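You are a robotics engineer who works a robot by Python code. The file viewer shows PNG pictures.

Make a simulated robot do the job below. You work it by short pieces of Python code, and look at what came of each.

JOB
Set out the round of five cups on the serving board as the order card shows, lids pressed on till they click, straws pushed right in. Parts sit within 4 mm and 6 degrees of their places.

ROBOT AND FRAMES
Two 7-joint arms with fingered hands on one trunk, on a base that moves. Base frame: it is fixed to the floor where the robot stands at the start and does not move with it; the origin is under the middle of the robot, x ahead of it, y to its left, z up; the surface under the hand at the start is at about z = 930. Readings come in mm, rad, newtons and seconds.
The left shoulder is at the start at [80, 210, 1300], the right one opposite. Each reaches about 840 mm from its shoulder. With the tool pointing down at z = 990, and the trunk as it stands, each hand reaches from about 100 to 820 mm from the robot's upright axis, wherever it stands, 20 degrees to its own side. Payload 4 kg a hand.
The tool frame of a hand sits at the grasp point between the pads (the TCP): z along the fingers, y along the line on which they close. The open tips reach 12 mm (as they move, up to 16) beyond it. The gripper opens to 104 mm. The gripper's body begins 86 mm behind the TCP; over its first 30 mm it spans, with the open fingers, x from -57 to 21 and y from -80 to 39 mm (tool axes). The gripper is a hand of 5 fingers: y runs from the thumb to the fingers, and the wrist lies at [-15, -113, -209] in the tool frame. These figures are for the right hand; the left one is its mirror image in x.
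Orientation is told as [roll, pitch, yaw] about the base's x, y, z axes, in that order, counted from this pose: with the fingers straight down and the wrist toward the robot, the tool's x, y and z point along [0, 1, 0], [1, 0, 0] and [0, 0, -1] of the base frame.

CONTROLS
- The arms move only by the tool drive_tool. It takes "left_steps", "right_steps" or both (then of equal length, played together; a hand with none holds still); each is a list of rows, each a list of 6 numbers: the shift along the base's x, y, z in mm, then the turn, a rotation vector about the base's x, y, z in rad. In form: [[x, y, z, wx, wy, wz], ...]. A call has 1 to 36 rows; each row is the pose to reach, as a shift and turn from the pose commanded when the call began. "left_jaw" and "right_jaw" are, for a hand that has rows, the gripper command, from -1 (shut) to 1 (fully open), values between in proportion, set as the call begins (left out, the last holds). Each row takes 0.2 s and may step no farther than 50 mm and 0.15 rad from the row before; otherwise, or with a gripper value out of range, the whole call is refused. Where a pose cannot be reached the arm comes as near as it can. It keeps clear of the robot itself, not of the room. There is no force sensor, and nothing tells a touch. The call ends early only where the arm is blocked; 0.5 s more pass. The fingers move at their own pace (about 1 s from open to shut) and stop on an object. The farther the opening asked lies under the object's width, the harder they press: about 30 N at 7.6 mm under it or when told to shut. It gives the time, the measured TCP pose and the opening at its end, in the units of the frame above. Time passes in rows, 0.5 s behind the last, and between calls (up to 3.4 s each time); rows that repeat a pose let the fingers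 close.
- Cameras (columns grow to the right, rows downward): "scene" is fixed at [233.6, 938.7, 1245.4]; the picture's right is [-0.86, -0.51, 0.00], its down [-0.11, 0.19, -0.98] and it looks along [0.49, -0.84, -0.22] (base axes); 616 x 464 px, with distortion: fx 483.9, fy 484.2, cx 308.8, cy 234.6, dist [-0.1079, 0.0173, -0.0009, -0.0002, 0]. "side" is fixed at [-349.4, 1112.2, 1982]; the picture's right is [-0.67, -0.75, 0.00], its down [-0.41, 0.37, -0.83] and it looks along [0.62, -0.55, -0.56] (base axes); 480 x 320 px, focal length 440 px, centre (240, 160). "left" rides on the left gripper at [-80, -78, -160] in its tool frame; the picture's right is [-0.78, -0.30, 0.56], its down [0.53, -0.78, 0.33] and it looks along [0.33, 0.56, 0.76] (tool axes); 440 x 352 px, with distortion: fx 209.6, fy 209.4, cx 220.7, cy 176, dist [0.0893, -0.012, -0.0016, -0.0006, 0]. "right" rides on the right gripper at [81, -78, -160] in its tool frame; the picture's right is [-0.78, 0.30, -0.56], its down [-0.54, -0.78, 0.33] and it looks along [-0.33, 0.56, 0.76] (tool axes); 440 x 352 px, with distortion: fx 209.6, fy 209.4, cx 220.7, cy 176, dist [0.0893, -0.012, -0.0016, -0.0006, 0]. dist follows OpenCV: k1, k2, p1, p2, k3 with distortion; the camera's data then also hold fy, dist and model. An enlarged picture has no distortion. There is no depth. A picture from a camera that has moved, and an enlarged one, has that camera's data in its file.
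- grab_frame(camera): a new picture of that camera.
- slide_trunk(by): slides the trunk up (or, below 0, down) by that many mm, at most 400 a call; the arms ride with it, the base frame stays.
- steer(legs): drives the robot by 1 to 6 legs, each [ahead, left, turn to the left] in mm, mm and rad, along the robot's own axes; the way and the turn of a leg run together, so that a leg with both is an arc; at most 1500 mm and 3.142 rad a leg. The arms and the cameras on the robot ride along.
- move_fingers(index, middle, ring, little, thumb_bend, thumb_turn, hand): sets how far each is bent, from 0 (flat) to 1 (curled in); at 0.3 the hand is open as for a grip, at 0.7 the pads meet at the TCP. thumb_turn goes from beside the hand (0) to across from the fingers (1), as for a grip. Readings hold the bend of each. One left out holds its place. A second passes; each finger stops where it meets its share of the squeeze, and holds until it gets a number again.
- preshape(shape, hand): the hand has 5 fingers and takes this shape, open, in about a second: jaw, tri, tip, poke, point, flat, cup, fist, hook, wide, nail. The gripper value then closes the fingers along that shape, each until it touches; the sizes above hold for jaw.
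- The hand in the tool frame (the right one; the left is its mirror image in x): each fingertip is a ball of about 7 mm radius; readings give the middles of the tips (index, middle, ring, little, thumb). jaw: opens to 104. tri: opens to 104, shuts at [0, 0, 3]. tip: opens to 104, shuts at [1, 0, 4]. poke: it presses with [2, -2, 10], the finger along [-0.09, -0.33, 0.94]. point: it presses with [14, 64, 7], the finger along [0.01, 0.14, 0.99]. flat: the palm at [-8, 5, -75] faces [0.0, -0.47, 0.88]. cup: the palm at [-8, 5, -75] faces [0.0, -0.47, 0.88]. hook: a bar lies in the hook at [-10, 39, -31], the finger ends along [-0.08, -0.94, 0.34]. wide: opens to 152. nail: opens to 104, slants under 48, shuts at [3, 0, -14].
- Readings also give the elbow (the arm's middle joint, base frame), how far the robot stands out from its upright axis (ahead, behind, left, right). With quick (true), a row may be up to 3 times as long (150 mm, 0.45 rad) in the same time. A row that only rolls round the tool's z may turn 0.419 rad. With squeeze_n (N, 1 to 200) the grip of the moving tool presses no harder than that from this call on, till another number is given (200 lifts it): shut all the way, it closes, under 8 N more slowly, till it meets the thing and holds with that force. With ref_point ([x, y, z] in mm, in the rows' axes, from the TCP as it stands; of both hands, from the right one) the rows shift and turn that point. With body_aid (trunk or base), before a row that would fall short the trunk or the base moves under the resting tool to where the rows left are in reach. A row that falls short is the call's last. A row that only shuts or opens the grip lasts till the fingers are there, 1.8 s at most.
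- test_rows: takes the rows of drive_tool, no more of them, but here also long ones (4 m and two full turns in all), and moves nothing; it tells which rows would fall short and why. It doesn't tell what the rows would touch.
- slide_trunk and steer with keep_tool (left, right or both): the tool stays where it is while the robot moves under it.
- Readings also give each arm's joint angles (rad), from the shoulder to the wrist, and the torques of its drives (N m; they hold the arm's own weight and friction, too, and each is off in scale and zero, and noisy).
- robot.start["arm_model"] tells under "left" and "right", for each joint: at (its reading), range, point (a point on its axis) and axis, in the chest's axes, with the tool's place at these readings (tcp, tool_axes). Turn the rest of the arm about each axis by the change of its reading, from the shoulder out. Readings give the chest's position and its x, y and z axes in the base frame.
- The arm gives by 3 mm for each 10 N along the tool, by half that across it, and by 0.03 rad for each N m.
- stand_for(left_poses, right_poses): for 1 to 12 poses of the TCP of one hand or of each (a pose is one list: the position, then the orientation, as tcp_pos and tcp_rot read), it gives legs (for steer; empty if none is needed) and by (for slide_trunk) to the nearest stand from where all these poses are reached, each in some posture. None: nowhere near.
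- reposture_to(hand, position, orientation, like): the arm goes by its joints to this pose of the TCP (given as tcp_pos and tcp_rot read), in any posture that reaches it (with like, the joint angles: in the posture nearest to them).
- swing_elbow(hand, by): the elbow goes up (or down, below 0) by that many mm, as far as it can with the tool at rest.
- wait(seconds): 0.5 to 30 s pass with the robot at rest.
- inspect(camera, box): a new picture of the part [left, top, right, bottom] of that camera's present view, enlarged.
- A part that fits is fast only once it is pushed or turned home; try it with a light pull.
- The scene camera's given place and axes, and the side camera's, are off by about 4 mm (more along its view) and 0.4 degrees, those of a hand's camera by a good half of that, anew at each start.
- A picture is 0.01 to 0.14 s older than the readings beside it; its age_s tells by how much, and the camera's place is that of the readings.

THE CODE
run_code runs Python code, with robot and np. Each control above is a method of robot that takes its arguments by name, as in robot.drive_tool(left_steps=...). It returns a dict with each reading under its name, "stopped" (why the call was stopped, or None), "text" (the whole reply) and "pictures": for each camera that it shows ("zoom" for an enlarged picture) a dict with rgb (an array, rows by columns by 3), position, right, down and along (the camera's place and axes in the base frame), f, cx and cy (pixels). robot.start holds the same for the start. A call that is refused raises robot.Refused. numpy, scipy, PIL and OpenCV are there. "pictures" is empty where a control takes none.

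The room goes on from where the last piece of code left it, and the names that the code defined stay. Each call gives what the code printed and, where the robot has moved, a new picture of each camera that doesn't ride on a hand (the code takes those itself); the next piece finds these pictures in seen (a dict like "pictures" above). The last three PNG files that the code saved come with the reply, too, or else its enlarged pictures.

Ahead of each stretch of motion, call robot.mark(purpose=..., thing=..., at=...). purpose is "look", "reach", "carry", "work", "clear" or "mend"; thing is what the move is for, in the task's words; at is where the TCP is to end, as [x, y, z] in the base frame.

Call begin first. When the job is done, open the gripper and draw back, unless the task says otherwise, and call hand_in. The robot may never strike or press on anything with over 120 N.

Request:
begin()

```text
The code runs in /workdir/runs/start0.
time: 0.0
left_tcp_pos: [443.9, 256.9, 1170.6]
left_tcp_rot: [0.001, 0.0, 0.0]
left_gripper_width: 103.8
left_shape: jaw
left_bend: [0.3, 0.3, 0.3, 0.3, 0.3, 0.97]
left_fingertips: [[-5.7, 58.3, 3.1], [11.1, 58.6, 3.8], [27.6, 59.8, 0.3], [42.9, 56.9, -19.0], [-0.1, -58.4, 1.7]]
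left_joint angles: [0.871, 1.026, -0.702, 2.089, 0.824, -2.016, 0.487]
left_joint torques: [-0.17, 10.34, 4.07, 1.18, -0.44, 0.87, -0.03]
left_elbow: [230.5, 408.5, 1129.7]
right_tcp_pos: [606.2, -101.3, 1214.0]
right_tcp_rot: [-0.002, -0.001, 0.0]
right_gripper_width: 103.6
right_shape: jaw
right_bend: [0.3, 0.3, 0.3, 0.3, 0.3, 0.97]
right_fingertips: [[6.3, 58.2, 2.8], [-11.7, 59.4, 4.1], [-27.2, 58.9, 0.3], [-43.3, 57.2, -18.5], [-0.5, -59.2, 1.5]]
right_joint angles: [0.188, 1.307, -0.649, 1.377, 0.501, -1.838, 0.557]
right_joint torques: [-1.01, 13.04, 3.29, 1.98, -0.7, 0.79, 0.1]
right_elbow: [359.4, -275.5, 1203.2]
trunk travel left (down, up): [-675.0, 165.0]
robot x, y, heading: [1.8, 0.0, 0.001]
stands out: [682.0, 270.0, 484.0, 346.0]
chest position: [4.5, 1.3, 1299.0]
chest axes: [[1.0, 0.0, -0.0029], [0.0, 1.0, -0.0006], [0.0029, 0.0006, 1.0]]
at 0 s; pictures: scene, side
```

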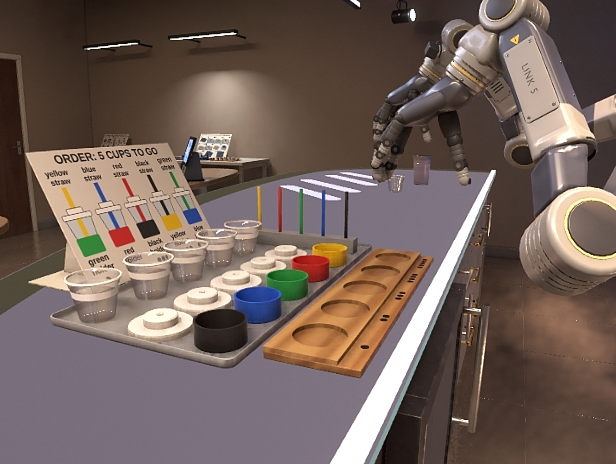

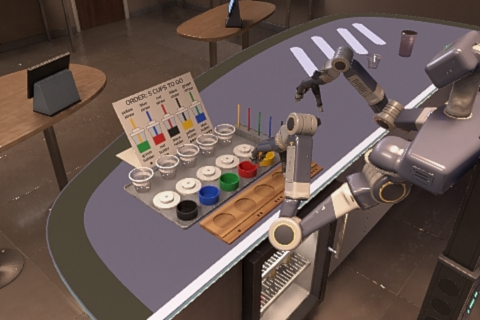

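```python
from PIL import Image
print(robot.start.keys())
for k,v in robot.start['pictures'].items():
    print(k,{a:(b if a!='rgb' else b.shape) for a,b in v.items()})
print(robot.start['arm_model'])
r=robot.inspect(camera='scene',box=[10,135,230,300])
print({a:(b if a!='rgb' else b.shape) for a,b in r['pictures']['zoom'].items()})
Image.fromarray(r['pictures']['zoom']['rgb']).save('a.png')
r=robot.inspect(camera='side',box=[100,70,230,170])
Image.fromarray(r['pictures']['zoom']['rgb']).save('b.png')
r=robot.grab_frame(camera='left')
Image.fromarray(r['pictures']['left']['rgb']).save('c.png')
```

```text
dict_keys(['stopped', 'text', 'time', 'left_tcp_pos', 'left_tcp_rot', 'left_gripper_width', 'left_shape', 'left_bend', 'left_fingertips', 'left_joint angles', 'left_joint torques', 'left_elbow', 'right_tcp_pos', 'right_tcp_rot', 'right_gripper_width', 'right_shape', 'right_bend', 'right_fingertips', 'right_joint angles', 'right_joint torques', 'right_elbow', 'trunk travel left (down, up)', 'robot x, y, heading', 'stands out', 'chest position', 'chest axes', 'pictures', 'arm_model'])
scene {'position': array([ 233.6,  938.7, 1245.4]), 'right': array([-0.8622, -0.5066,  0.    ]), 'down': array([-0.1116,  0.1899, -0.9755]), 'along': array([ 0.4942, -0.841 , -0.2202]), 'f': 483.9, 'cx': 308.8, 'cy': 234.6, 'fy': 484.2, 'dist': array([-0.1079,  0.0173, -0.0009, -0.0002,  0.    ]), 'model': 'radial', 'age_s': 0.041, 'rgb': (464, 616, 3)}
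right {'position': array([ 529.8,  -19.7, 1374. ]), 'right': array([ 0.2975, -0.7753,  0.5572]), 'down': array([-0.7762, -0.5362, -0.3318]), 'along': array([ 0.5559, -0.3337, -0.7613]), 'f': 209.6, 'cx': 220.7, 'cy': 176.0, 'fy': 209.4, 'dist': array([ 0.0893, -0.012 , -0.0016, -0.0006,  0.    ]), 'model': 'radial', 'age_s': 0.027, 'rgb': (352, 440, 3)}
left {'position': array([ 366.2,  176.4, 1330.8]), 'right': array([-0.2982, -0.7764, -0.5552]), 'down': array([-0.7767,  0.5355, -0.3318]), 'along': array([ 0.5549,  0.3323, -0.7627]), 'f': 209.6, 'cx': 220.7, 'cy': 176.0, 'fy': 209.4, 'dist': array([ 0.0893, -0.012 , -0.0016, -0.0006,  0.    ]), 'model': 'radial', 'age_s': 0.038, 'rgb': (352, 440, 3)}
side {'position': array([-349.4, 1112.2, 1982. ]), 'right': array([-0.6666, -0.7454,  0.    ]), 'down': array([-0.4144,  0.3705, -0.8313]), 'along': array([ 0.6196, -0.5541, -0.5559]), 'f': 439.6, 'cx': 240.0, 'cy': 160.0, 'age_s': 0.03, 'rgb': (320, 480, 3)}
{'left': {'at': [0.87109, 1.02556, -0.70162, 2.08986, 0.82397, -2.01516, 0.4866], 'range': [[-1.8675, 1.8675], [-1.15192, 2.16421], [-2.56563, 2.56563], [0.03491, 2.56563], [-2.86234, 2.86234], [-2.00713, 2.00713], [-3.00197, 3.00197]], 'point': [[76.0, 209.2, 70.4], [76.2, 209.2, 0.4], [125.9, 268.1, -46.0], [226.9, 407.8, -167.6], [245.9, 357.0, -86.0], [322.3, 270.8, 82.4], [364.7, 270.8, 26.7]], 'axis': [[-0.0029, -0.0006, 1.0], [0.7651, -0.644, 0.0019], [-0.5521, -0.6544, 0.5166], [0.3704, -0.7476, -0.5513], [-0.3748, 0.4228, -0.8251], [-0.3721, -0.8837, -0.2838], [-0.6055, -0.0005, 0.7958]], 'slides': [False, False, False, False, False, False, False], 'tcp': [436.8, 255.9, -126.3], 'tool_axes': [[-0.0001, 1.0, 0.0006], [1.0, 0.0001, 0.0046], [0.0046, 0.0006, -1.0]]}, 'right': {'at': [0.18919, 1.30743, -0.64996, 1.37794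, 0.50091, -1.83801, 0.55728], 'range': [[-1.8675, 1.8675], [-1.15192, 2.16421], [-2.56563, 2.56563], [0.03491, 2.56563], [-2.86234, 2.86234], [-2.00713, 2.00713], [-3.00197, 3.00197]], 'point': [[76.0, -210.8, 70.2], [76.2, -210.8, 0.2], [161.6, -227.1, -23.0], [354.6, -276.3, -92.5], [384.3, -221.7, -16.7], [484.6, -117.7, 127.4], [527.0, -117.6, 71.7]], 'axis': [[0.0029, 0.0006, -1.0], [-0.1881, -0.9821, -0.0011], [0.949, -0.1815, -0.2577], [0.0033, -0.8119, 0.5838], [0.4913, 0.5099, 0.7062], [0.4211, -0.8487, 0.3198], [0.6057, 0.0007, -0.7957]], 'slides': [False, False, False, False, False, False, False], 'tcp': [599.0, -102.5, -81.3], 'tool_axes': [[-0.0003, 1.0, 0.0006], [1.0, 0.0003, 0.0048], [0.0048, 0.0006, -1.0]]}}
{'position': array([ 233.6,  938.7, 1245.4]), 'right': array([-0.8622, -0.5066,  0.    ]), 'down': array([-0.1116,  0.1899, -0.9755]), 'along': array([ 0.4942, -0.841 , -0.2202]), 'f': 1273.1, 'cx': 823.7, 'cy': 277.7, 'age_s': 0.041, 'rgb': (462, 616, 3)}
at 0 s; pictures: a.png, b.png, c.png
```

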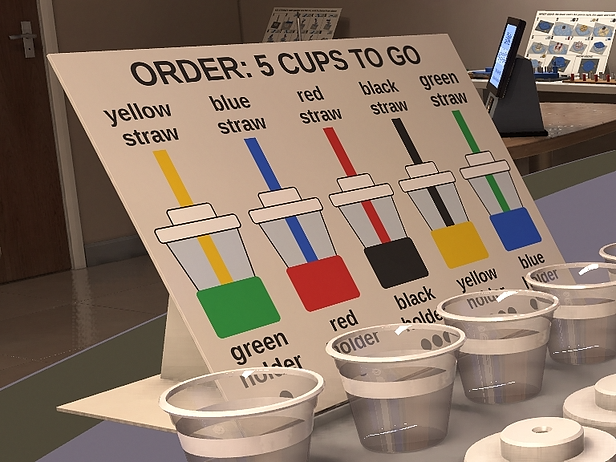

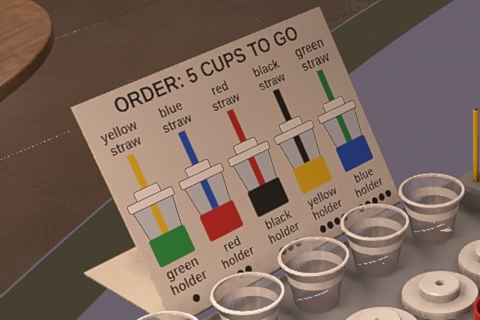

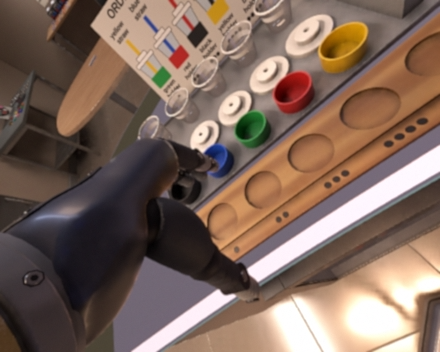

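```python
import cv2, pickle
def zoom(cam,box,name=None,scale=None):
    r=robot.inspect(camera=cam,box=list(box))
    p=r['pictures']['zoom']
    if name:
        im=Image.fromarray(p['rgb'])
        if scale: im=im.resize((int(im.width*scale),int(im.height*scale)),Image.LANCZOS)
        im.save(name)
    return p
Z={}
Z['s1']=zoom('scene',[50,240,210,360],'a.png',2)
Z['s2']=zoom('scene',[170,240,330,360],'b.png',2)
Z['s3']=zoom('scene',[215,175,375,295],'c.png',2)
```

```text
at 0 s; pictures: a.png, b.png, c.png
```

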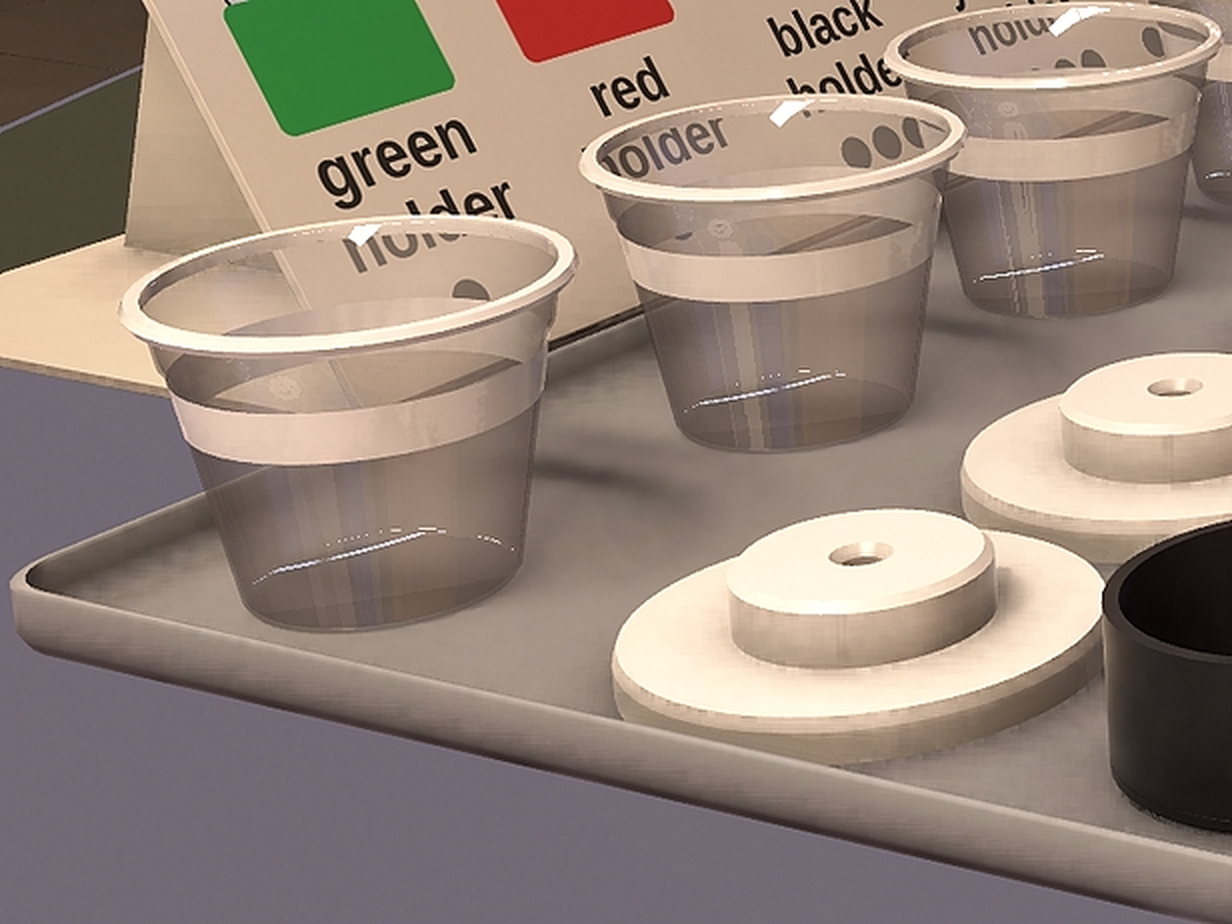

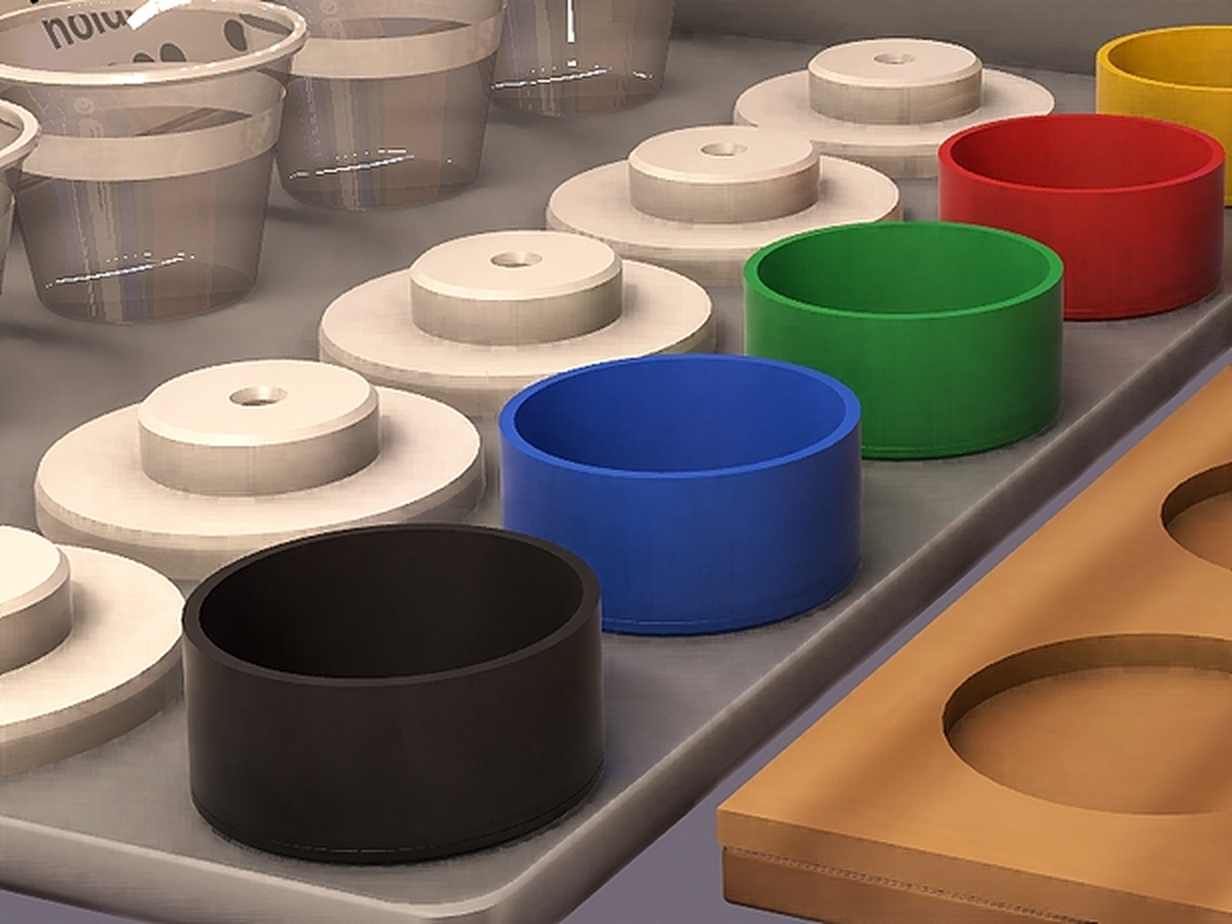

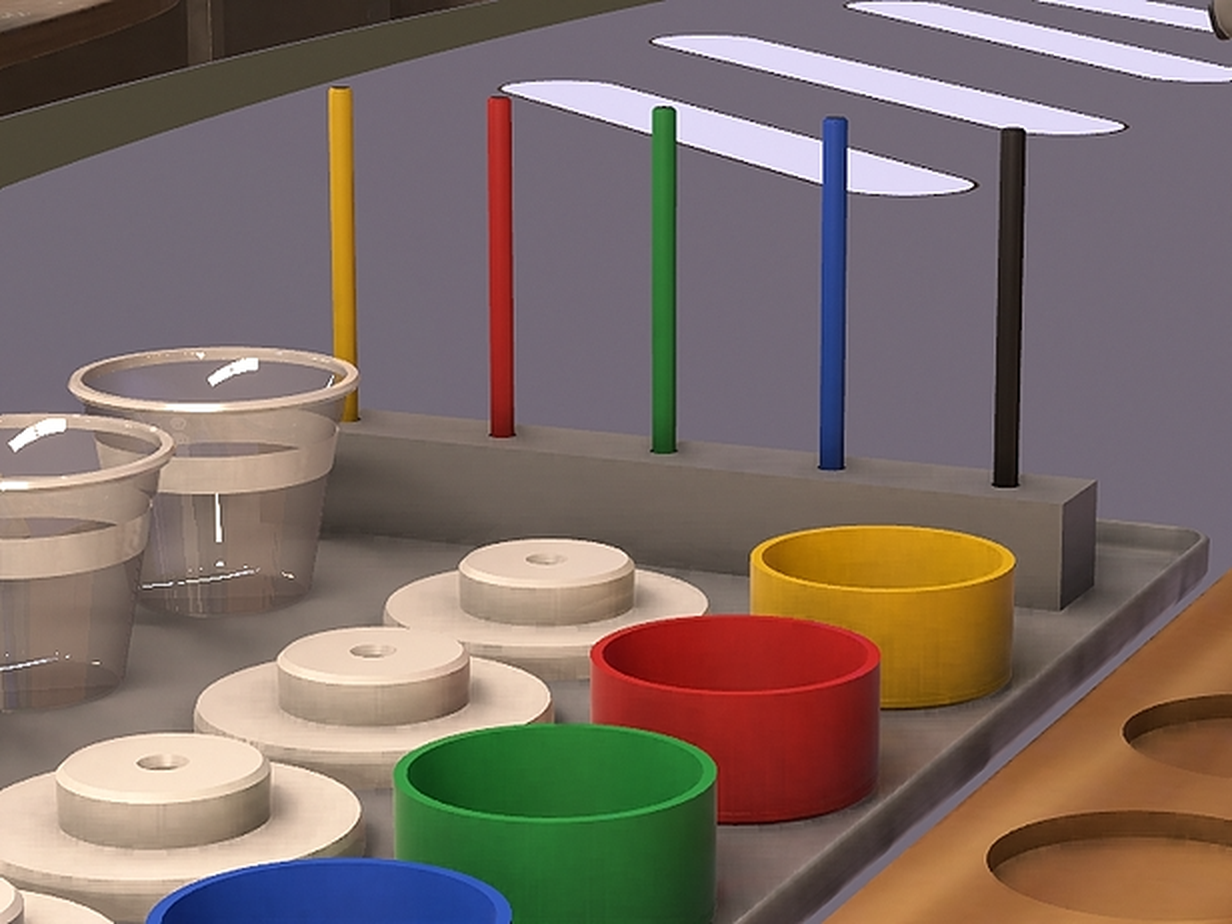

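```python
Z['s4']=zoom('scene',[255,240,445,385],'a.png',2)
Z['d1']=zoom('side',[115,90,335,250],'b.png',2.5)
r=robot.grab_frame(camera='right')
R0=r['pictures']['right']
r=robot.grab_frame(camera='left')
L0=r['pictures']['left']
Image.fromarray(np.hstack([L0['rgb'],R0['rgb']])).resize((1760,704),Image.LANCZOS).save('c.png')
print(Z['d1']['rgb'].shape,Z['s4']['rgb'].shape)
```

```text
(320, 480, 3) (462, 616, 3)
at 0 s; pictures: a.png, b.png, c.png
```

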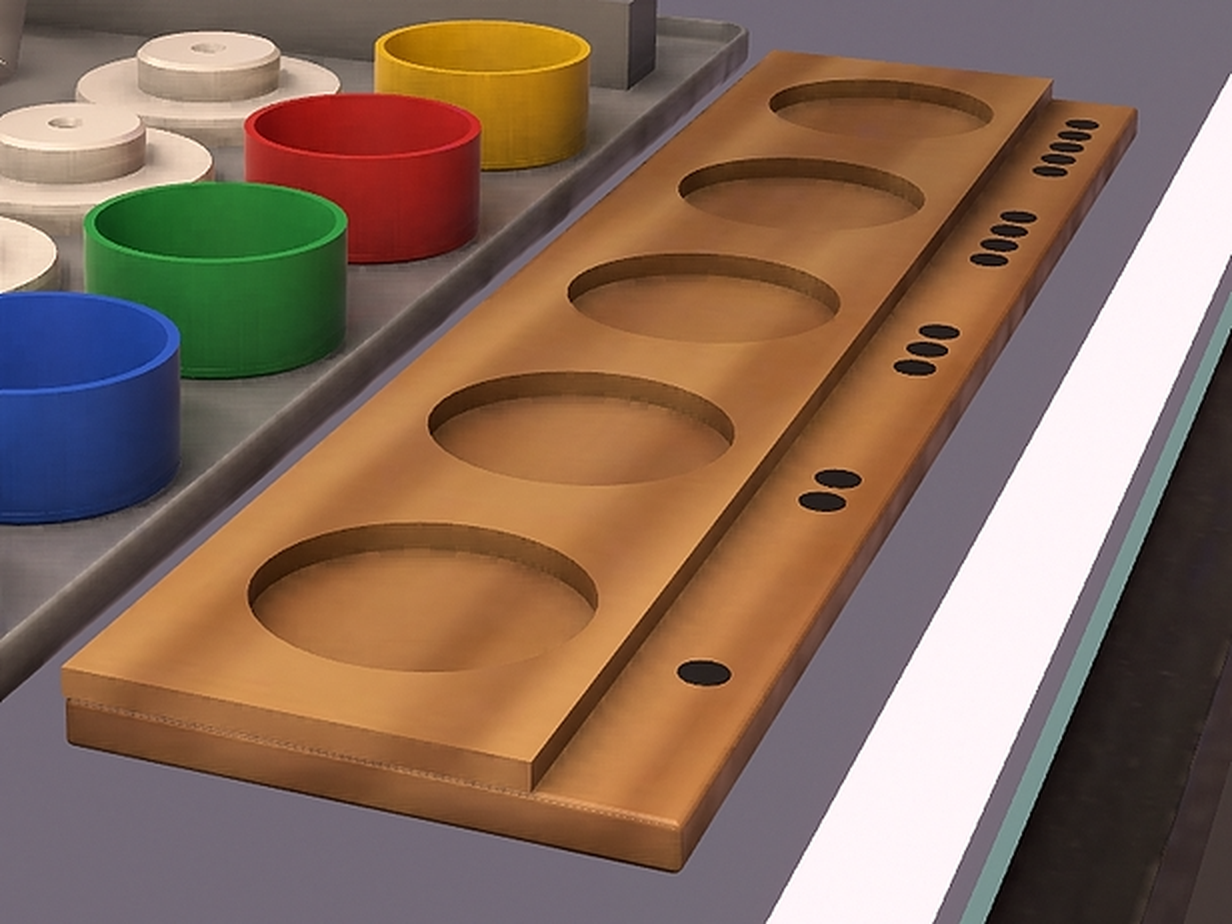

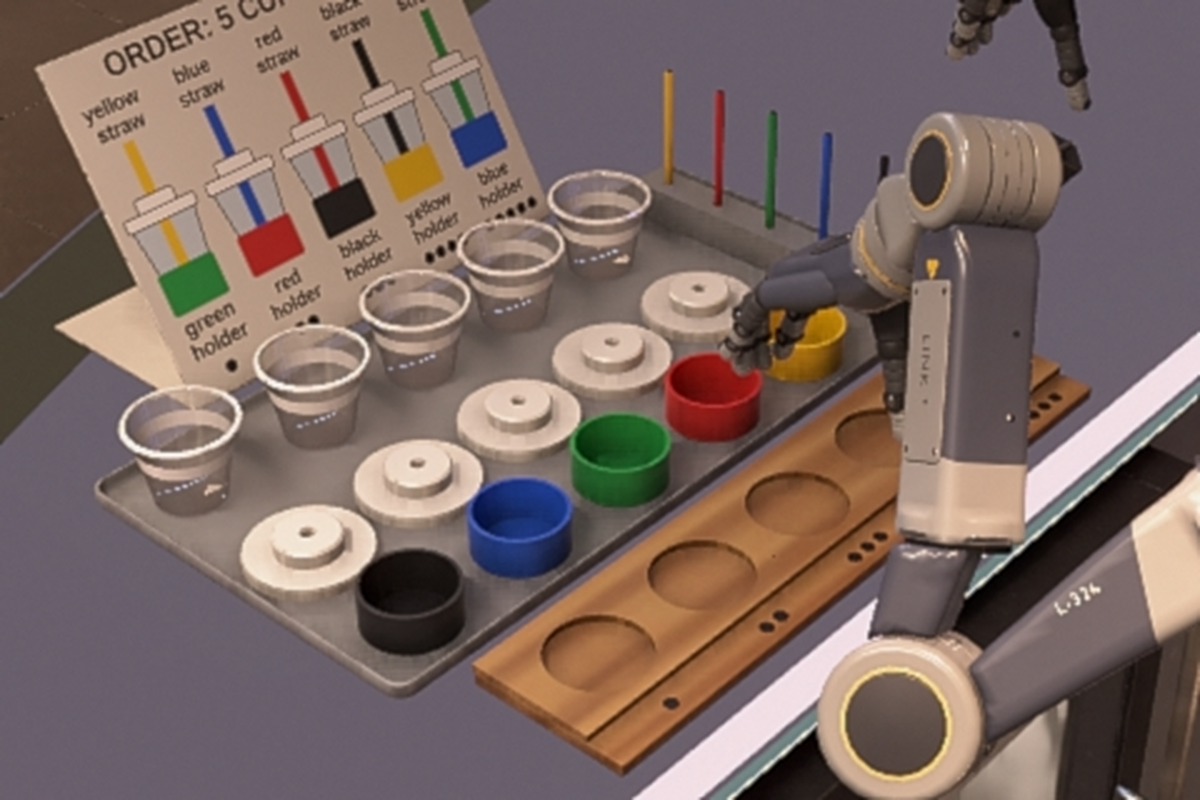

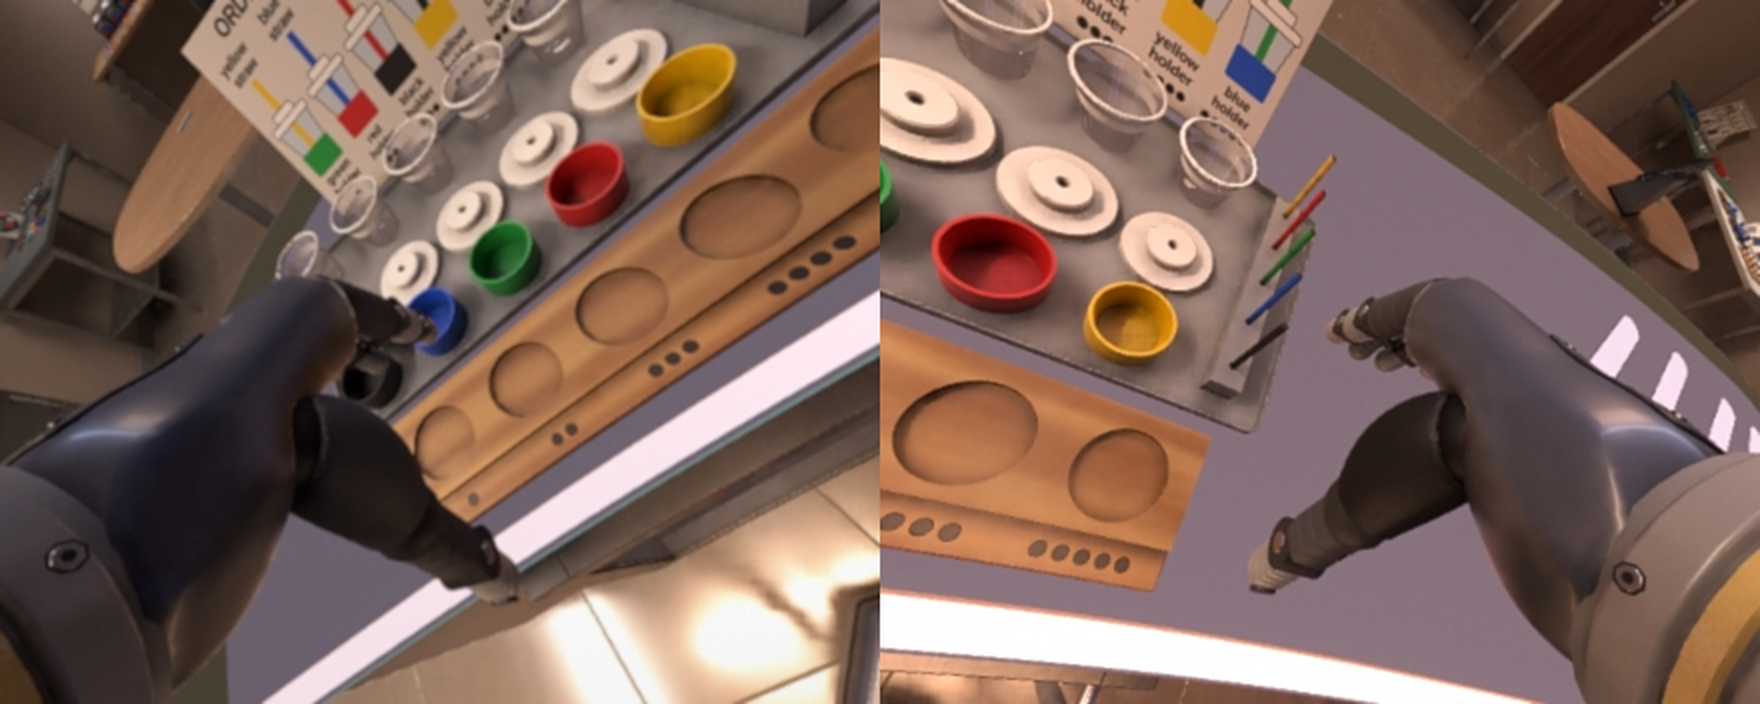

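```python
np.set_printoptions(precision=2,suppress=True,linewidth=160)
def camR(c):
    M=np.array([c['right'],c['down'],c['along']],float)
    U,S,Vt=np.linalg.svd(M); return U@Vt
def proj(P,c):
    P=np.atleast_2d(np.array(P,float)); q=(P-c['position'])@camR(c).T
    x=q[:,0]/q[:,2]; y=q[:,1]/q[:,2]
    if 'dist' in c and c['dist'] is not None:
        k1,k2,p1,p2,k3=c['dist']; r2=x*x+y*y; s=1+k1*r2+k2*r2*r2+k3*r2**3
        x,y=x*s+2*p1*x*y+p2*(r2+2*x*x), y*s+p1*(r2+2*y*y)+2*p2*x*y
    return np.stack([c['f']*x+c['cx'],c.get('fy',c['f'])*y+c['cy']],1)
def ray(uv,c):
    uv=np.array(uv,float)
    if 'dist' in c and c['dist'] is not None:
        K=np.array([[c['f'],0,c['cx']],[0,c.get('fy',c['f']),c['cy']],[0,0,1]])
        x,y=cv2.undistortPointsIter(uv.reshape(1,1,2),K,np.array(c['dist']),None,None,(3,50,1e-9)).ravel()
    else:
        x=(uv[0]-c['cx'])/c['f']; y=(uv[1]-c['cy'])/c.get('fy',c['f'])
    d=np.array([x,y,1])@camR(c); return d/np.linalg.norm(d)
def onz(uv,c,z):
    d=ray(uv,c); t=(z-c['position'][2])/d[2]; return c['position']+t*d
def tri(obs):
    A=np.zeros((3,3));b=np.zeros(3)
    for uv,c in obs:
        d=ray(uv,c); M=np.eye(3)-np.outer(d,d); A+=M; b+=M@c['position']
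    P=np.linalg.solve(A,b)
    e=[np.linalg.norm(np.cross(P-c['position'],ray(uv,c))) for uv,c in obs]
    return P,np.array(e)
def S(u,v,k): return (u/k,v/k)
print('lid1',tri([(S(861,554,2),Z['s1']),(S(307,533,2.5),Z['d1'])]))
print('lid2',tri([(S(258,396,2),Z['s2']),(S(417,463,2.5),Z['d1']),(S(402,268,2),L0)]))
print('lid3',tri([(S(516,259,2),Z['s2']),(S(517,401,2.5),Z['d1']),(S(463,210,2),L0),(S(915-880,97,2),R0)]))
print('lid4',tri([(S(724,149,2),Z['s2']),(S(611,342,2.5),Z['d1']),(S(532,142,2),L0),(S(1062-880,181,2),R0)]))
print('lid5',tri([(S(894,59,2),Z['s2']),(S(698,289,2.5),Z['d1']),(S(613,61,2),L0),(S(1172-880,244,2),R0)]))
print('dot1',tri([(S(704,673,2),Z['s4']),(S(671,703,2.5),Z['d1']),(S(473,499,2),L0)]))
for n,a,b,c in [('y',(341,88),(668,70),(1333,158)),('r',(499,98),(720,91),(1323,192)),('g',(664,107),(773,112),(1312,232)),('b',(835,118),(827,133),(1299,277)),('k',(1013,129),(884,157),(1285,326))]:
    print(n,tri([(S(*a,2),Z['s3']),(S(*b,2.5),Z['d1']),(S(c[0]-880,c[1],2),R0)]))
```

```text
lid1 (array([778.35, 464.5 , 967.14]), array([2.84, 2.84]))
lid2 (array([795.87, 349.65, 962.47]), array([2.11, 5.31, 5.46]))
lid3 (array([811.25, 237.6 , 960.24]), array([3.96, 6.45, 5.95, 3.43]))
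lid4 (array([824.75, 126.96, 961.19]), array([3.44, 6.44, 6.3 , 2.96]))
lid5 (array([838.1 ,  16.88, 961.75]), array([3.24, 5.81, 6.1 , 2.37]))
dot1 (array([478.57, 370.7 , 947.16]), array([0.88, 3.85, 3.18]))
y (array([ 978.34,  -72.46, 1090.01]), array([1.92, 5.78, 6.36]))
r (array([ 918.43,  -79.62, 1090.17]), array([1.27, 4.72, 5.2 ]))
g (array([ 858.9 ,  -87.55, 1090.19]), array([1.17, 4.67, 5.22]))
b (array([ 799.61,  -95.04, 1090.3 ]), array([0.61, 5.17, 5.27]))
k (array([ 740.74, -102.41, 1090.34]), array([0.8 , 3.59, 2.9 ]))
at 0 s; pictures: none, as the robot has not moved
```

```python
print('holders')
for n,a,b,c,d in [('k',('s2',392,604),(411,581),None,None),('b',('s2',680,414),(521,510),(438,312),None),('g',('s2',904,268),(621,446),(506,253),None),('r',('s2',1081,152),(713,384),(588,177),(995-880,255)),('y',('s3',883,558),None,(688,83),(1130-880,316))]:
    o=[(S(a[1],a[2],2),Z[a[0]])]
    if b:o.append((S(*b,2.5),Z['d1']))
    if c:o.append((S(*c,2),L0))
    if d:o.append((S(*d,2),R0))
    print(n,tri(o))
print('recess')
for n,a,b,c,d in [(1,(423,596),(598,653),(445,443),None),(2,(582,428),(702,575),(526,379),None),(3,(704,298),(797,503),(622,306),None),(4,(801,193),None,(741,216),(965-880,433)),(5,(881,108),None,None,(1119-880,475))]:
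    o=[(S(*a,2),Z['s4'])]
    if b:o.append((S(*b,2.5),Z['d1']))
    if c:o.append((S(*c,2),L0))
    if d:o.append((S(*d,2),R0))
    print(n,tri(o))
print('cups')
for n,a,b,c,d in [(1,('s1',348,286),(181,424),(297,256),None),(2,('s1',772,148),(311,361),(354,203),None),(3,('s1',1054,45),(414,301),(411,145),None),(4,None,(510,250),(473,77),(1117-880,84)),(5,('s3',214,378),(599,198),None,(1218-880,152))]:
    o=[]
    if a:o=[(S(a[1],a[2],2),Z[a[0]])]
    if b:o.append((S(*b,2.5),Z['d1']))
    if c:o.append((S(*c,2),L0))
    if d:o.append((S(*d,2),R0))
    print(n,tri(o))
for uv in [(62,668),(533,763),(1053,79),(775,51)]: print('board top',onz(S(*uv,2),Z['s4'],957))
for uv in [(680,872),(67,742),(765,922),(1230,75),(950,922),(985,922)]: print('table',onz(S(*uv,2),Z['s4'],930))
```

```text
holders
k (array([673.73, 446.21, 975.74]), array([2.56, 2.56]))
b (array([693.11, 325.91, 966.25]), array([4.79, 6.59, 8.25]))
g (array([700.85, 221.39, 970.17]), array([4.73, 5.97, 8.62]))
r (array([714.73, 111.85, 971.38]), array([4.36, 5.71, 7.83, 0.53]))
y (array([725.85,   2.72, 974.41]), array([3.49, 5.81, 2.47]))
recess
1 (array([544.45, 378.74, 952.5 ]), array([1.11, 5.13, 5.09]))
2 (array([558.72, 267.7 , 953.01]), array([0.91, 4.89, 4.77]))
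3 (array([572.6 , 157.05, 953.7 ]), array([0.58, 5.13, 5.47]))
4 (array([586.06,  43.74, 952.56]), array([2.87, 4.02, 1.26]))
5 (array([602.24, -65.63, 955.12]), array([0.04, 0.04]))
cups
1 (array([ 908.45,  486.07, 1007.53]), array([2.38, 3.11, 2.38]))
2 (array([ 913.18,  364.1 , 1007.44]), array([3.16, 4.  , 4.22]))
3 (array([ 926.64,  252.72, 1007.45]), array([3.71, 5.74, 7.31]))
4 (array([ 942.64,  141.81, 1000.61]), array([7.38, 3.16, 4.44]))
5 (array([ 952.46,   32.68, 1010.75]), array([2.06, 4.73, 5.59]))
board top [589.18 455.8  957.  ]
board top [483.08 442.72 957.  ]
board top [ 559.33 -129.93  957.  ]
board top [ 664.76 -116.71  957.  ]
table [459.44 422.56 930.  ]
table [599.96 439.94 930.  ]
table [436.99 431.69 930.  ]
table [ 529.47 -272.83  930.  ]
table [405.51 413.2  930.  ]
table [399.56 409.7  930.  ]
at 0 s; pictures: none, as the robot has not moved
```

```python
from scipy.spatial.transform import Rotation as Rot
from scipy.optimize import least_squares
from scipy.ndimage import map_coordinates, gaussian_filter
FULL={'scene':robot.start['pictures']['scene'],'side':robot.start['pictures']['side'],'left':L0,'right':R0}
def corr(c,d):
    # d: 3 shift (camera axes), 3 rot (camera axes)
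    R=camR(c); c2=dict(c); c2['position']=np.array(c['position'],float)+np.array(d[:3])@R
    R2=Rot.from_rotvec(d[3:6]).as_matrix().T@R
    c2['right'],c2['down'],c2['along']=R2; return c2
pts={}
def add(n,cam,uv,c): pts.setdefault(n,[]).append((cam,uv,c))
def addrow(n,a,b,c,d):
    if a:add(n,'scene',S(a[1],a[2],2),Z[a[0]])
    if b:add(n,'side',S(*b,2.5),Z['d1'])
    if c:add(n,'left',S(*c,2),L0)
    if d:add(n,'right',S(d[0]-880,d[1],2),R0)
addrow('l1',('s1',861,554),(307,533),None,None)
addrow('l2',('s2',258,396),(417,463),(402,268),None)
addrow('l3',('s2',516,259),(517,401),(463,210),(915,97))
addrow('l4',('s2',724,149),(611,342),(532,142),(1062,181))
addrow('l5',('s2',894,59),(698,289),(613,61),(1172,244))
addrow('d1',('s4',704,673),(671,703),(473,499),None)
addrow('d2a',('s4',822,501),(766,627),(557,439),None)
addrow('d2b',('s4',838,479),(781,615),(571,429),None)
addrow('d3a',('s4',915,368),(855,557),(656,370),None)
addrow('d3c',('s4',939,332),(880,537),(691,347),None)
addrow('d4a',('s4',989,260),None,(777,287),None)
addrow('d4d',('s4',1018,217),None,(845,242),(950,532))
addrow('d5a',('s4',1050,172),None,None,(1037,548))
addrow('d5e',('s4',1082,125),(1055,398),None,(1122,564))
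for n,a,b,c in [('y',(341,88),(668,70),(1333,158)),('r',(499,98),(720,91),(1323,192)),('g',(664,107),(773,112),(1312,232)),('b',(835,118),(827,133),(1299,277)),('k',(1013,129),(884,157),(1285,326))]:
    addrow('s'+n,('s3',)+a,b,None,c)
names=list(pts); cams=['scene','side','left','right']
SIG={'scene':np.array([3,3,6,.005,.005,.005]),'side':np.array([3,3,6,.005,.005,.005]),'left':np.array([2,2,3,.004,.004,.004]),'right':np.array([2,2,3,.004,.004,.004])}
P0=np.array([tri([(uv,c) for _,uv,c in pts[n]])[0] for n in names])
def res(x):
    D={c:x[6*i:6*i+6]*SIG[c] for i,c in enumerate(cams)}; P=x[24:].reshape(-1,3); r=[x[:24]]
    for n,p in zip(names,P):
        for cam,uv,c in pts[n]:
            r.append((proj(p,corr(c,D[cam]))[0]-uv)/0.6)
    return np.concatenate(r)
s=least_squares(res,np.r_[np.zeros(24),P0.ravel()],loss='soft_l1')
D={c:s.x[6*i:6*i+6]*SIG[c] for i,c in enumerate(cams)}
for c in cams: print(c,D[c][:3],np.degrees(D[c][3:]))
for n,p in zip(names,s.x[24:].reshape(-1,3)): print(n,p)
print(np.sqrt(np.mean(s.fun[24:]**2))*0.6)
```

```text
scene [-1.26  1.03 -1.76] [-0.43 -0.04 -0.06]
side [0.22 0.56 2.7 ] [-0.24  0.1  -0.08]
left [-0.03 -0.33  0.66] [ 0.09 -0.09 -0.14]
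right [ 0.5   0.47 -2.94] [-0.01 -0.04  0.  ]
l1 [780.6  463.12 957.35]
l2 [797.14 350.28 956.03]
l3 [811.79 238.83 955.59]
l4 [826.2  127.71 955.27]
l5 [841.25  16.22 954.5 ]
d1 [478.58 371.36 940.57]
d2a [492.27 268.02 940.19]
d2b [494.42 251.7  939.82]
d3a [506.05 163.63 939.07]
d3c [510.32 131.79 938.99]
d4a [519.99  59.53 938.51]
d4d [526.51  10.91 938.08]
d5a [533.58 -44.19 937.88]
d5e [ 542.34 -108.75  937.32]
sy [ 982.17  -74.69 1080.8 ]
sr [ 922.74  -82.37 1080.57]
sg [ 863.24  -90.66 1080.63]
sb [ 803.74  -98.62 1080.3 ]
sk [ 744.17 -106.55 1080.12]
0.1770941728945673
at 0 s; pictures: none, as the robot has not moved
```

```python
def circ(c,r,n=72,a0=0,a1=2*np.pi):
    t=np.linspace(a0,a1,n,endpoint=False); return np.array(c,float)+r*np.stack([np.cos(t),np.sin(t),0*t],1)
def zoom_at(cam,P,half,full=None,name=None,scale=None,minpx=None):
    c=full if full is not None else FULL[cam]
    cc=corr(c,D[cam]); uv=proj(P,cc)[0]; dist=(np.array(P)-cc['position'])@camR(cc)[2]
    H,W=c['rgb'].shape[:2]
    hh=half*c['f']/dist; hh=max(hh,H/12 if minpx is None else minpx); hw=hh*W/H
    if not(0<uv[0]<W and 0<uv[1]<H): return None
    hw=min(hw,W/2);hh=min(hh,H/2)
    u=np.clip(uv[0],hw,W-hw); v=np.clip(uv[1],hh,H-hh)
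    return zoom(cam,[int(round(u-hw)),int(round(v-hh)),int(round(u+hw)),int(round(v+hh))],name,scale)
def overlay(p,cam,curves,scale=2,cols=None,dots=None):
    im=cv2.resize(p['rgb'],None,fx=scale,fy=scale,interpolation=cv2.INTER_CUBIC).copy()
    cc=corr(p,D[cam]) if cam else p
    for i,P in enumerate(curves):
        uv=(proj(P,cc)+0.5-PIXOFF)*scale-0.5
        for q in uv:
            if np.all(np.abs(q)<5000): cv2.circle(im,(int(round(q[0]*8)),int(round(q[1]*8))),8,(0,255,255) if cols is None else cols[i],-1,cv2.LINE_AA,3)
    if dots is not None:
        for q in (dots+0.5-PIXOFF)*scale-0.5: cv2.circle(im,(int(round(q[0]*8)),int(round(q[1]*8))),8,(255,0,255),-1,cv2.LINE_AA,3)
    return im
PIXOFF=0.5
def tri2(o): return tri([(uv,corr(c,D[cam])) for cam,uv,c in o])
def o4(a,b,c,d):
    o=[]
    if a:o.append(('scene',S(a[1],a[2],2),Z[a[0]]))
    if b:o.append(('side',S(*b,2.5),Z['d1']))
    if c:o.append(('left',S(*c,2),L0))
    if d:o.append(('right',S(d[0]-880,d[1],2),R0))
    return o
H0={n:tri2(o4(a,b,c,d))[0] for n,a,b,c,d in [('k',('s2',392,604),(411,581),None,None),('b',('s2',680,414),(521,510),(438,312),None),('g',('s2',904,268),(621,446),(506,253),None),('r',('s2',1081,152),(713,384),(588,177),(995,255)),('y',('s3',883,558),None,(688,83),(1130,316))]}
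RC0={n:tri2(o4(('s4',)+a,b,c,d))[0] for n,a,b,c,d in [(1,(423,596),(598,653),(445,443),None),(2,(582,428),(702,575),(526,379),None),(3,(704,298),(797,503),(622,306),None),(4,(801,193),None,(741,216),(965,433)),(5,(881,108),None,None,(1119,475))]}
C0={n:tri2(o4(a,b,c,d))[0] for n,a,b,c,d in [(1,('s1',348,286),(181,424),(297,256),None),(2,('s1',772,148),(311,361),(354,203),None),(3,('s1',1054,45),(414,301),(411,145),None),(4,None,(510,250),(473,77),(1117,84)),(5,('s3',214,378),(599,198),None,(1218,152))]}
LD0={i:s.x[24:].reshape(-1,3)[i-1] for i in range(1,6)}
print(H0,RC0,C0,LD0,sep='\n')
cur=[circ(p,40) for p in H0.values()]+[circ(p,42) for p in RC0.values()]+[circ(p,48) for p in C0.values()]+[circ(p,25) for p in LD0.values()]+[circ(p-[0,0,15],50) for p in LD0.values()]
Image.fromarray(overlay(Z['s1'],'scene',cur)).save('a.png')
Image.fromarray(overlay(Z['s4'],'scene',cur)).save('b.png')
Image.fromarray(overlay(Z['d1'],'side',cur,2.5)).save('c.png')
```

```text
{'k': array([676.48, 443.48, 965.41]), 'b': array([694.44, 326.31, 959.64]), 'g': array([703.07, 220.76, 962.6 ]), 'r': array([715.85, 112.57, 965.05]), 'y': array([729.67,   2.41, 967.39])}
{1: array([544.89, 379.49, 946.2 ]), 2: array([559.92, 267.47, 945.57]), 3: array([574.89, 155.09, 944.74]), 4: array([587.6 ,  44.27, 946.08]), 5: array([603.01, -66.14, 945.3 ])}
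{1: array([ 908.41,  487.47, 1002.52]), 2: array([ 913.83,  365.09, 1001.8 ]), 3: array([ 928.09,  253.13, 1001.12]), 4: array([939.52, 142.91, 999.93]), 5: array([ 954.75,   32.44, 1002.23])}
{1: array([780.6 , 463.12, 957.35]), 2: array([797.14, 350.28, 956.03]), 3: array([811.79, 238.83, 955.59]), 4: array([826.2 , 127.71, 955.27]), 5: array([841.25,  16.22, 954.5 ])}
at 0 s; pictures: a.png, b.png, c.png
```

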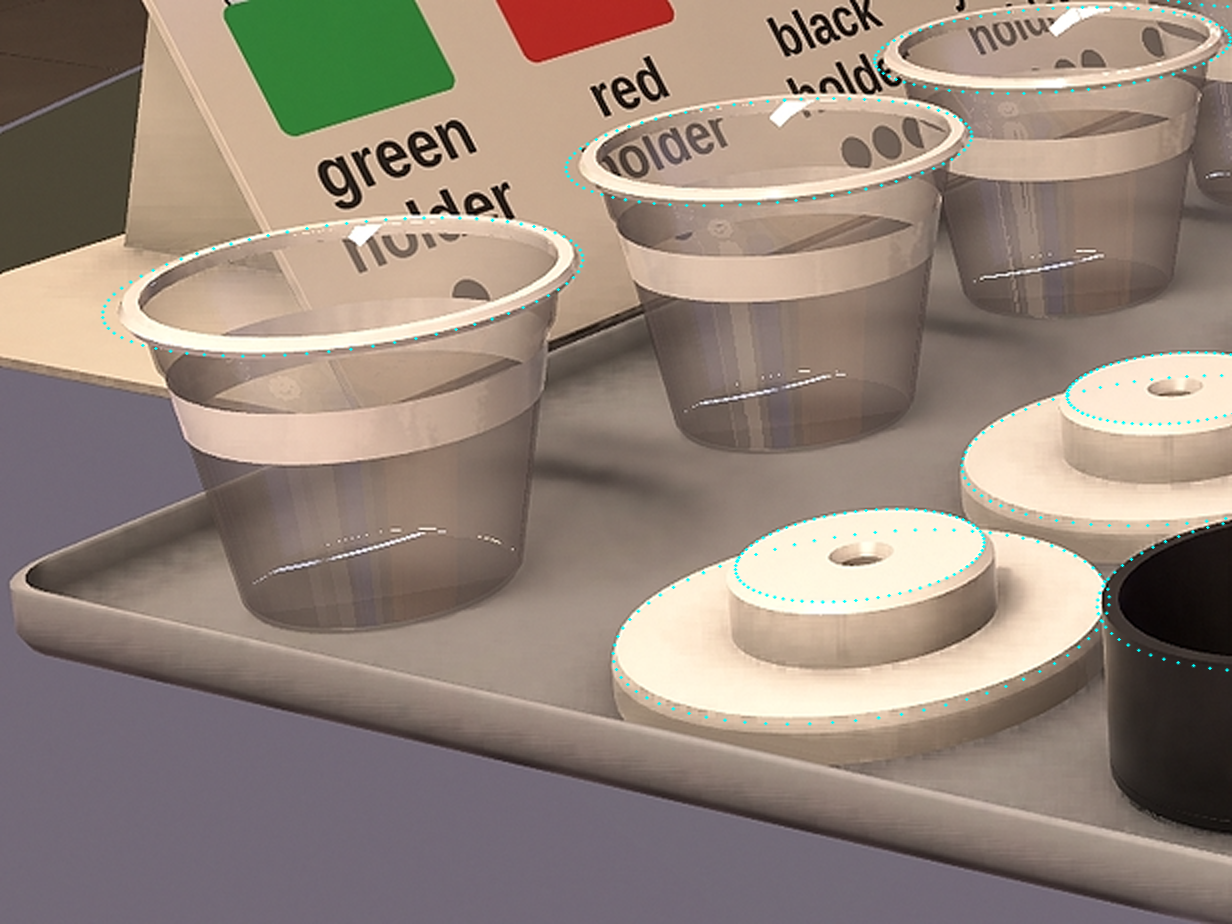

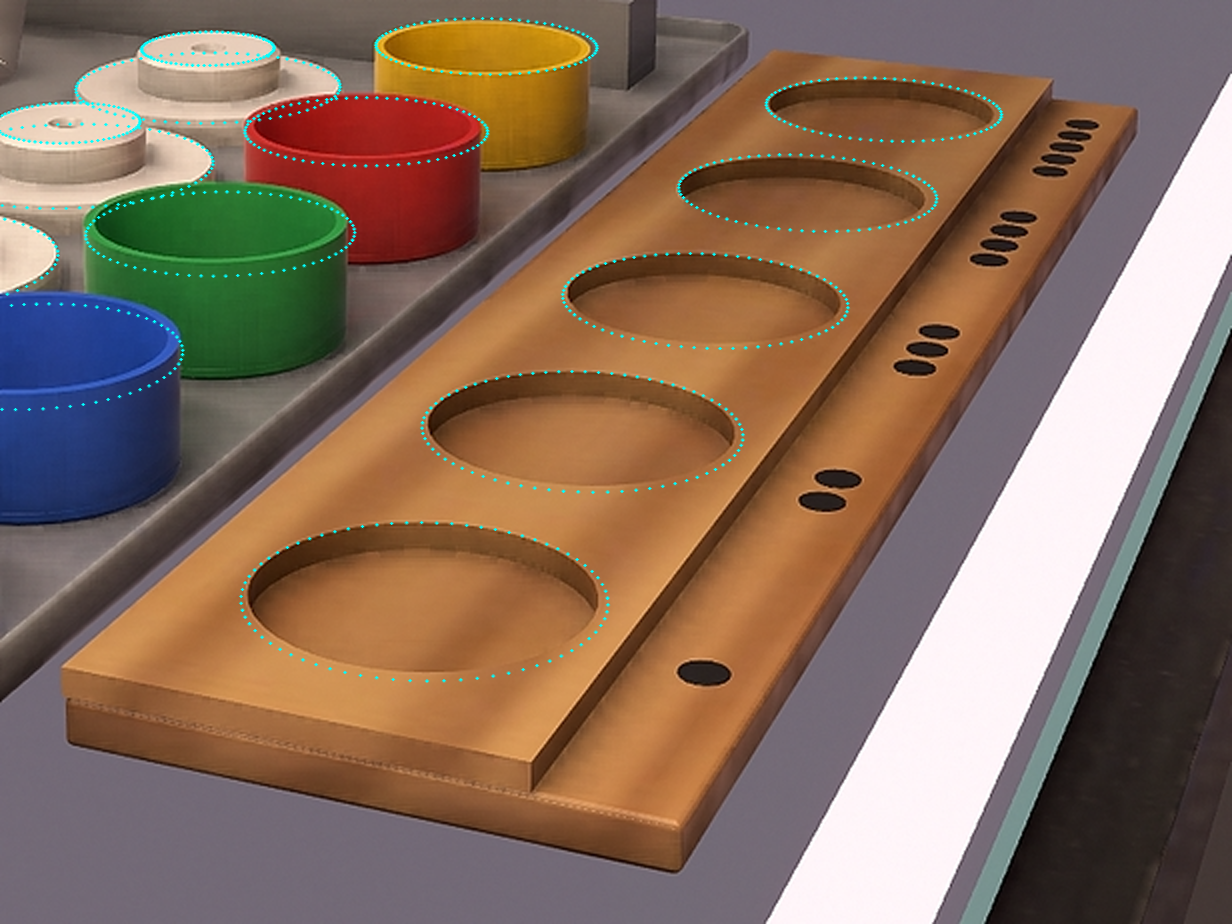

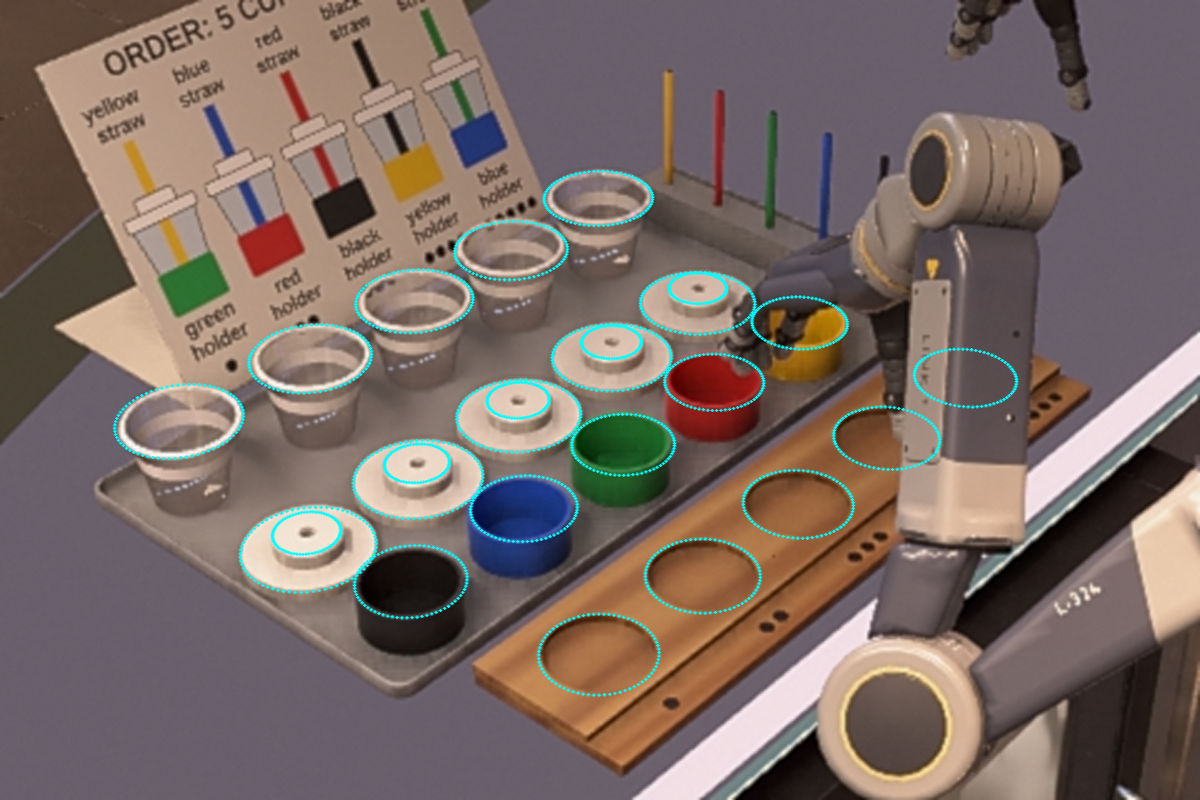

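```python
import time
t0=time.time()
ud=np.array([0.1298,-0.9915,0])
DOT0={}
for i in range(1,6):
    cen=np.array([478.58,371.36,939.3])+(i-1)*112.1*np.array([0.1315,-0.9913,0])
    for j in range(i): DOT0[(i,j)]=cen+(j-(i-1)/2)*16.2*np.array([0.1315,-0.9913,0])
VIEWS={}
for cam in cams:
    for kind,dct,half in [('H',H0,58),('R',RC0,55),('C',C0,75),('L',LD0,60)]:
        for n,P in dct.items():
            Q=P-[0,0,{'H':18,'R':0,'C':30,'L':12}[kind]]
            p=zoom_at(cam,Q,half)
            if p is not None: VIEWS[(cam,kind,n)]=p
    for i in range(1,6):
        p=zoom_at(cam,np.mean([DOT0[(i,j)] for j in range(i)],0),45)
        if p is not None: VIEWS[(cam,'D',i)]=p
print(len(VIEWS),time.time()-t0)
def sheet(ims,ncol,w=300):
    ims=[cv2.resize(i,(w,int(w*0.78)),interpolation=cv2.INTER_AREA) for i in ims]
    while len(ims)%ncol: ims.append(np.zeros_like(ims[0]))
    return np.vstack([np.hstack(ims[i:i+ncol]) for i in range(0,len(ims),ncol)])
for cam,f in [('left','a.png'),('right','b.png'),('side','c.png')]:
    ks=[k for k in VIEWS if k[0]==cam]; print(ks)
    Image.fromarray(sheet([VIEWS[k]['rgb'] for k in ks],5)).save(f)
```

```text
85 49.56781220436096
[('left', 'H', 'k'), ('left', 'H', 'b'), ('left', 'H', 'g'), ('left', 'H', 'r'), ('left', 'H', 'y'), ('left', 'R', 1), ('left', 'R', 2), ('left', 'R', 3), ('left', 'R', 4), ('left', 'C', 1), ('left', 'C', 2), ('left', 'C', 3), ('left', 'C', 4), ('left', 'C', 5), ('left', 'L', 1), ('left', 'L', 2), ('left', 'L', 3), ('left', 'L', 4), ('left', 'L', 5), ('left', 'D', 1), ('left', 'D', 2), ('left', 'D', 3), ('left', 'D', 4)]
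[('right', 'H', 'r'), ('right', 'H', 'y'), ('right', 'R', 4), ('right', 'R', 5), ('right', 'C', 3), ('right', 'C', 4), ('right', 'C', 5), ('right', 'L', 3), ('right', 'L', 4), ('right', 'L', 5), ('right', 'D', 4), ('right', 'D', 5)]
[('side', 'H', 'k'), ('side', 'H', 'b'), ('side', 'H', 'g'), ('side', 'H', 'r'), ('side', 'H', 'y'), ('side', 'R', 1), ('side', 'R', 2), ('side', 'R', 3), ('side', 'R', 4), ('side', 'R', 5), ('side', 'C', 1), ('side', 'C', 2), ('side', 'C', 3), ('side', 'C', 4), ('side', 'C', 5), ('side', 'L', 1), ('side', 'L', 2), ('side', 'L', 3), ('side', 'L', 4), ('side', 'L', 5), ('side', 'D', 1), ('side', 'D', 2), ('side', 'D', 3), ('side', 'D', 4), ('side', 'D', 5)]
at 0 s; pictures: a.png, b.png, c.png
```

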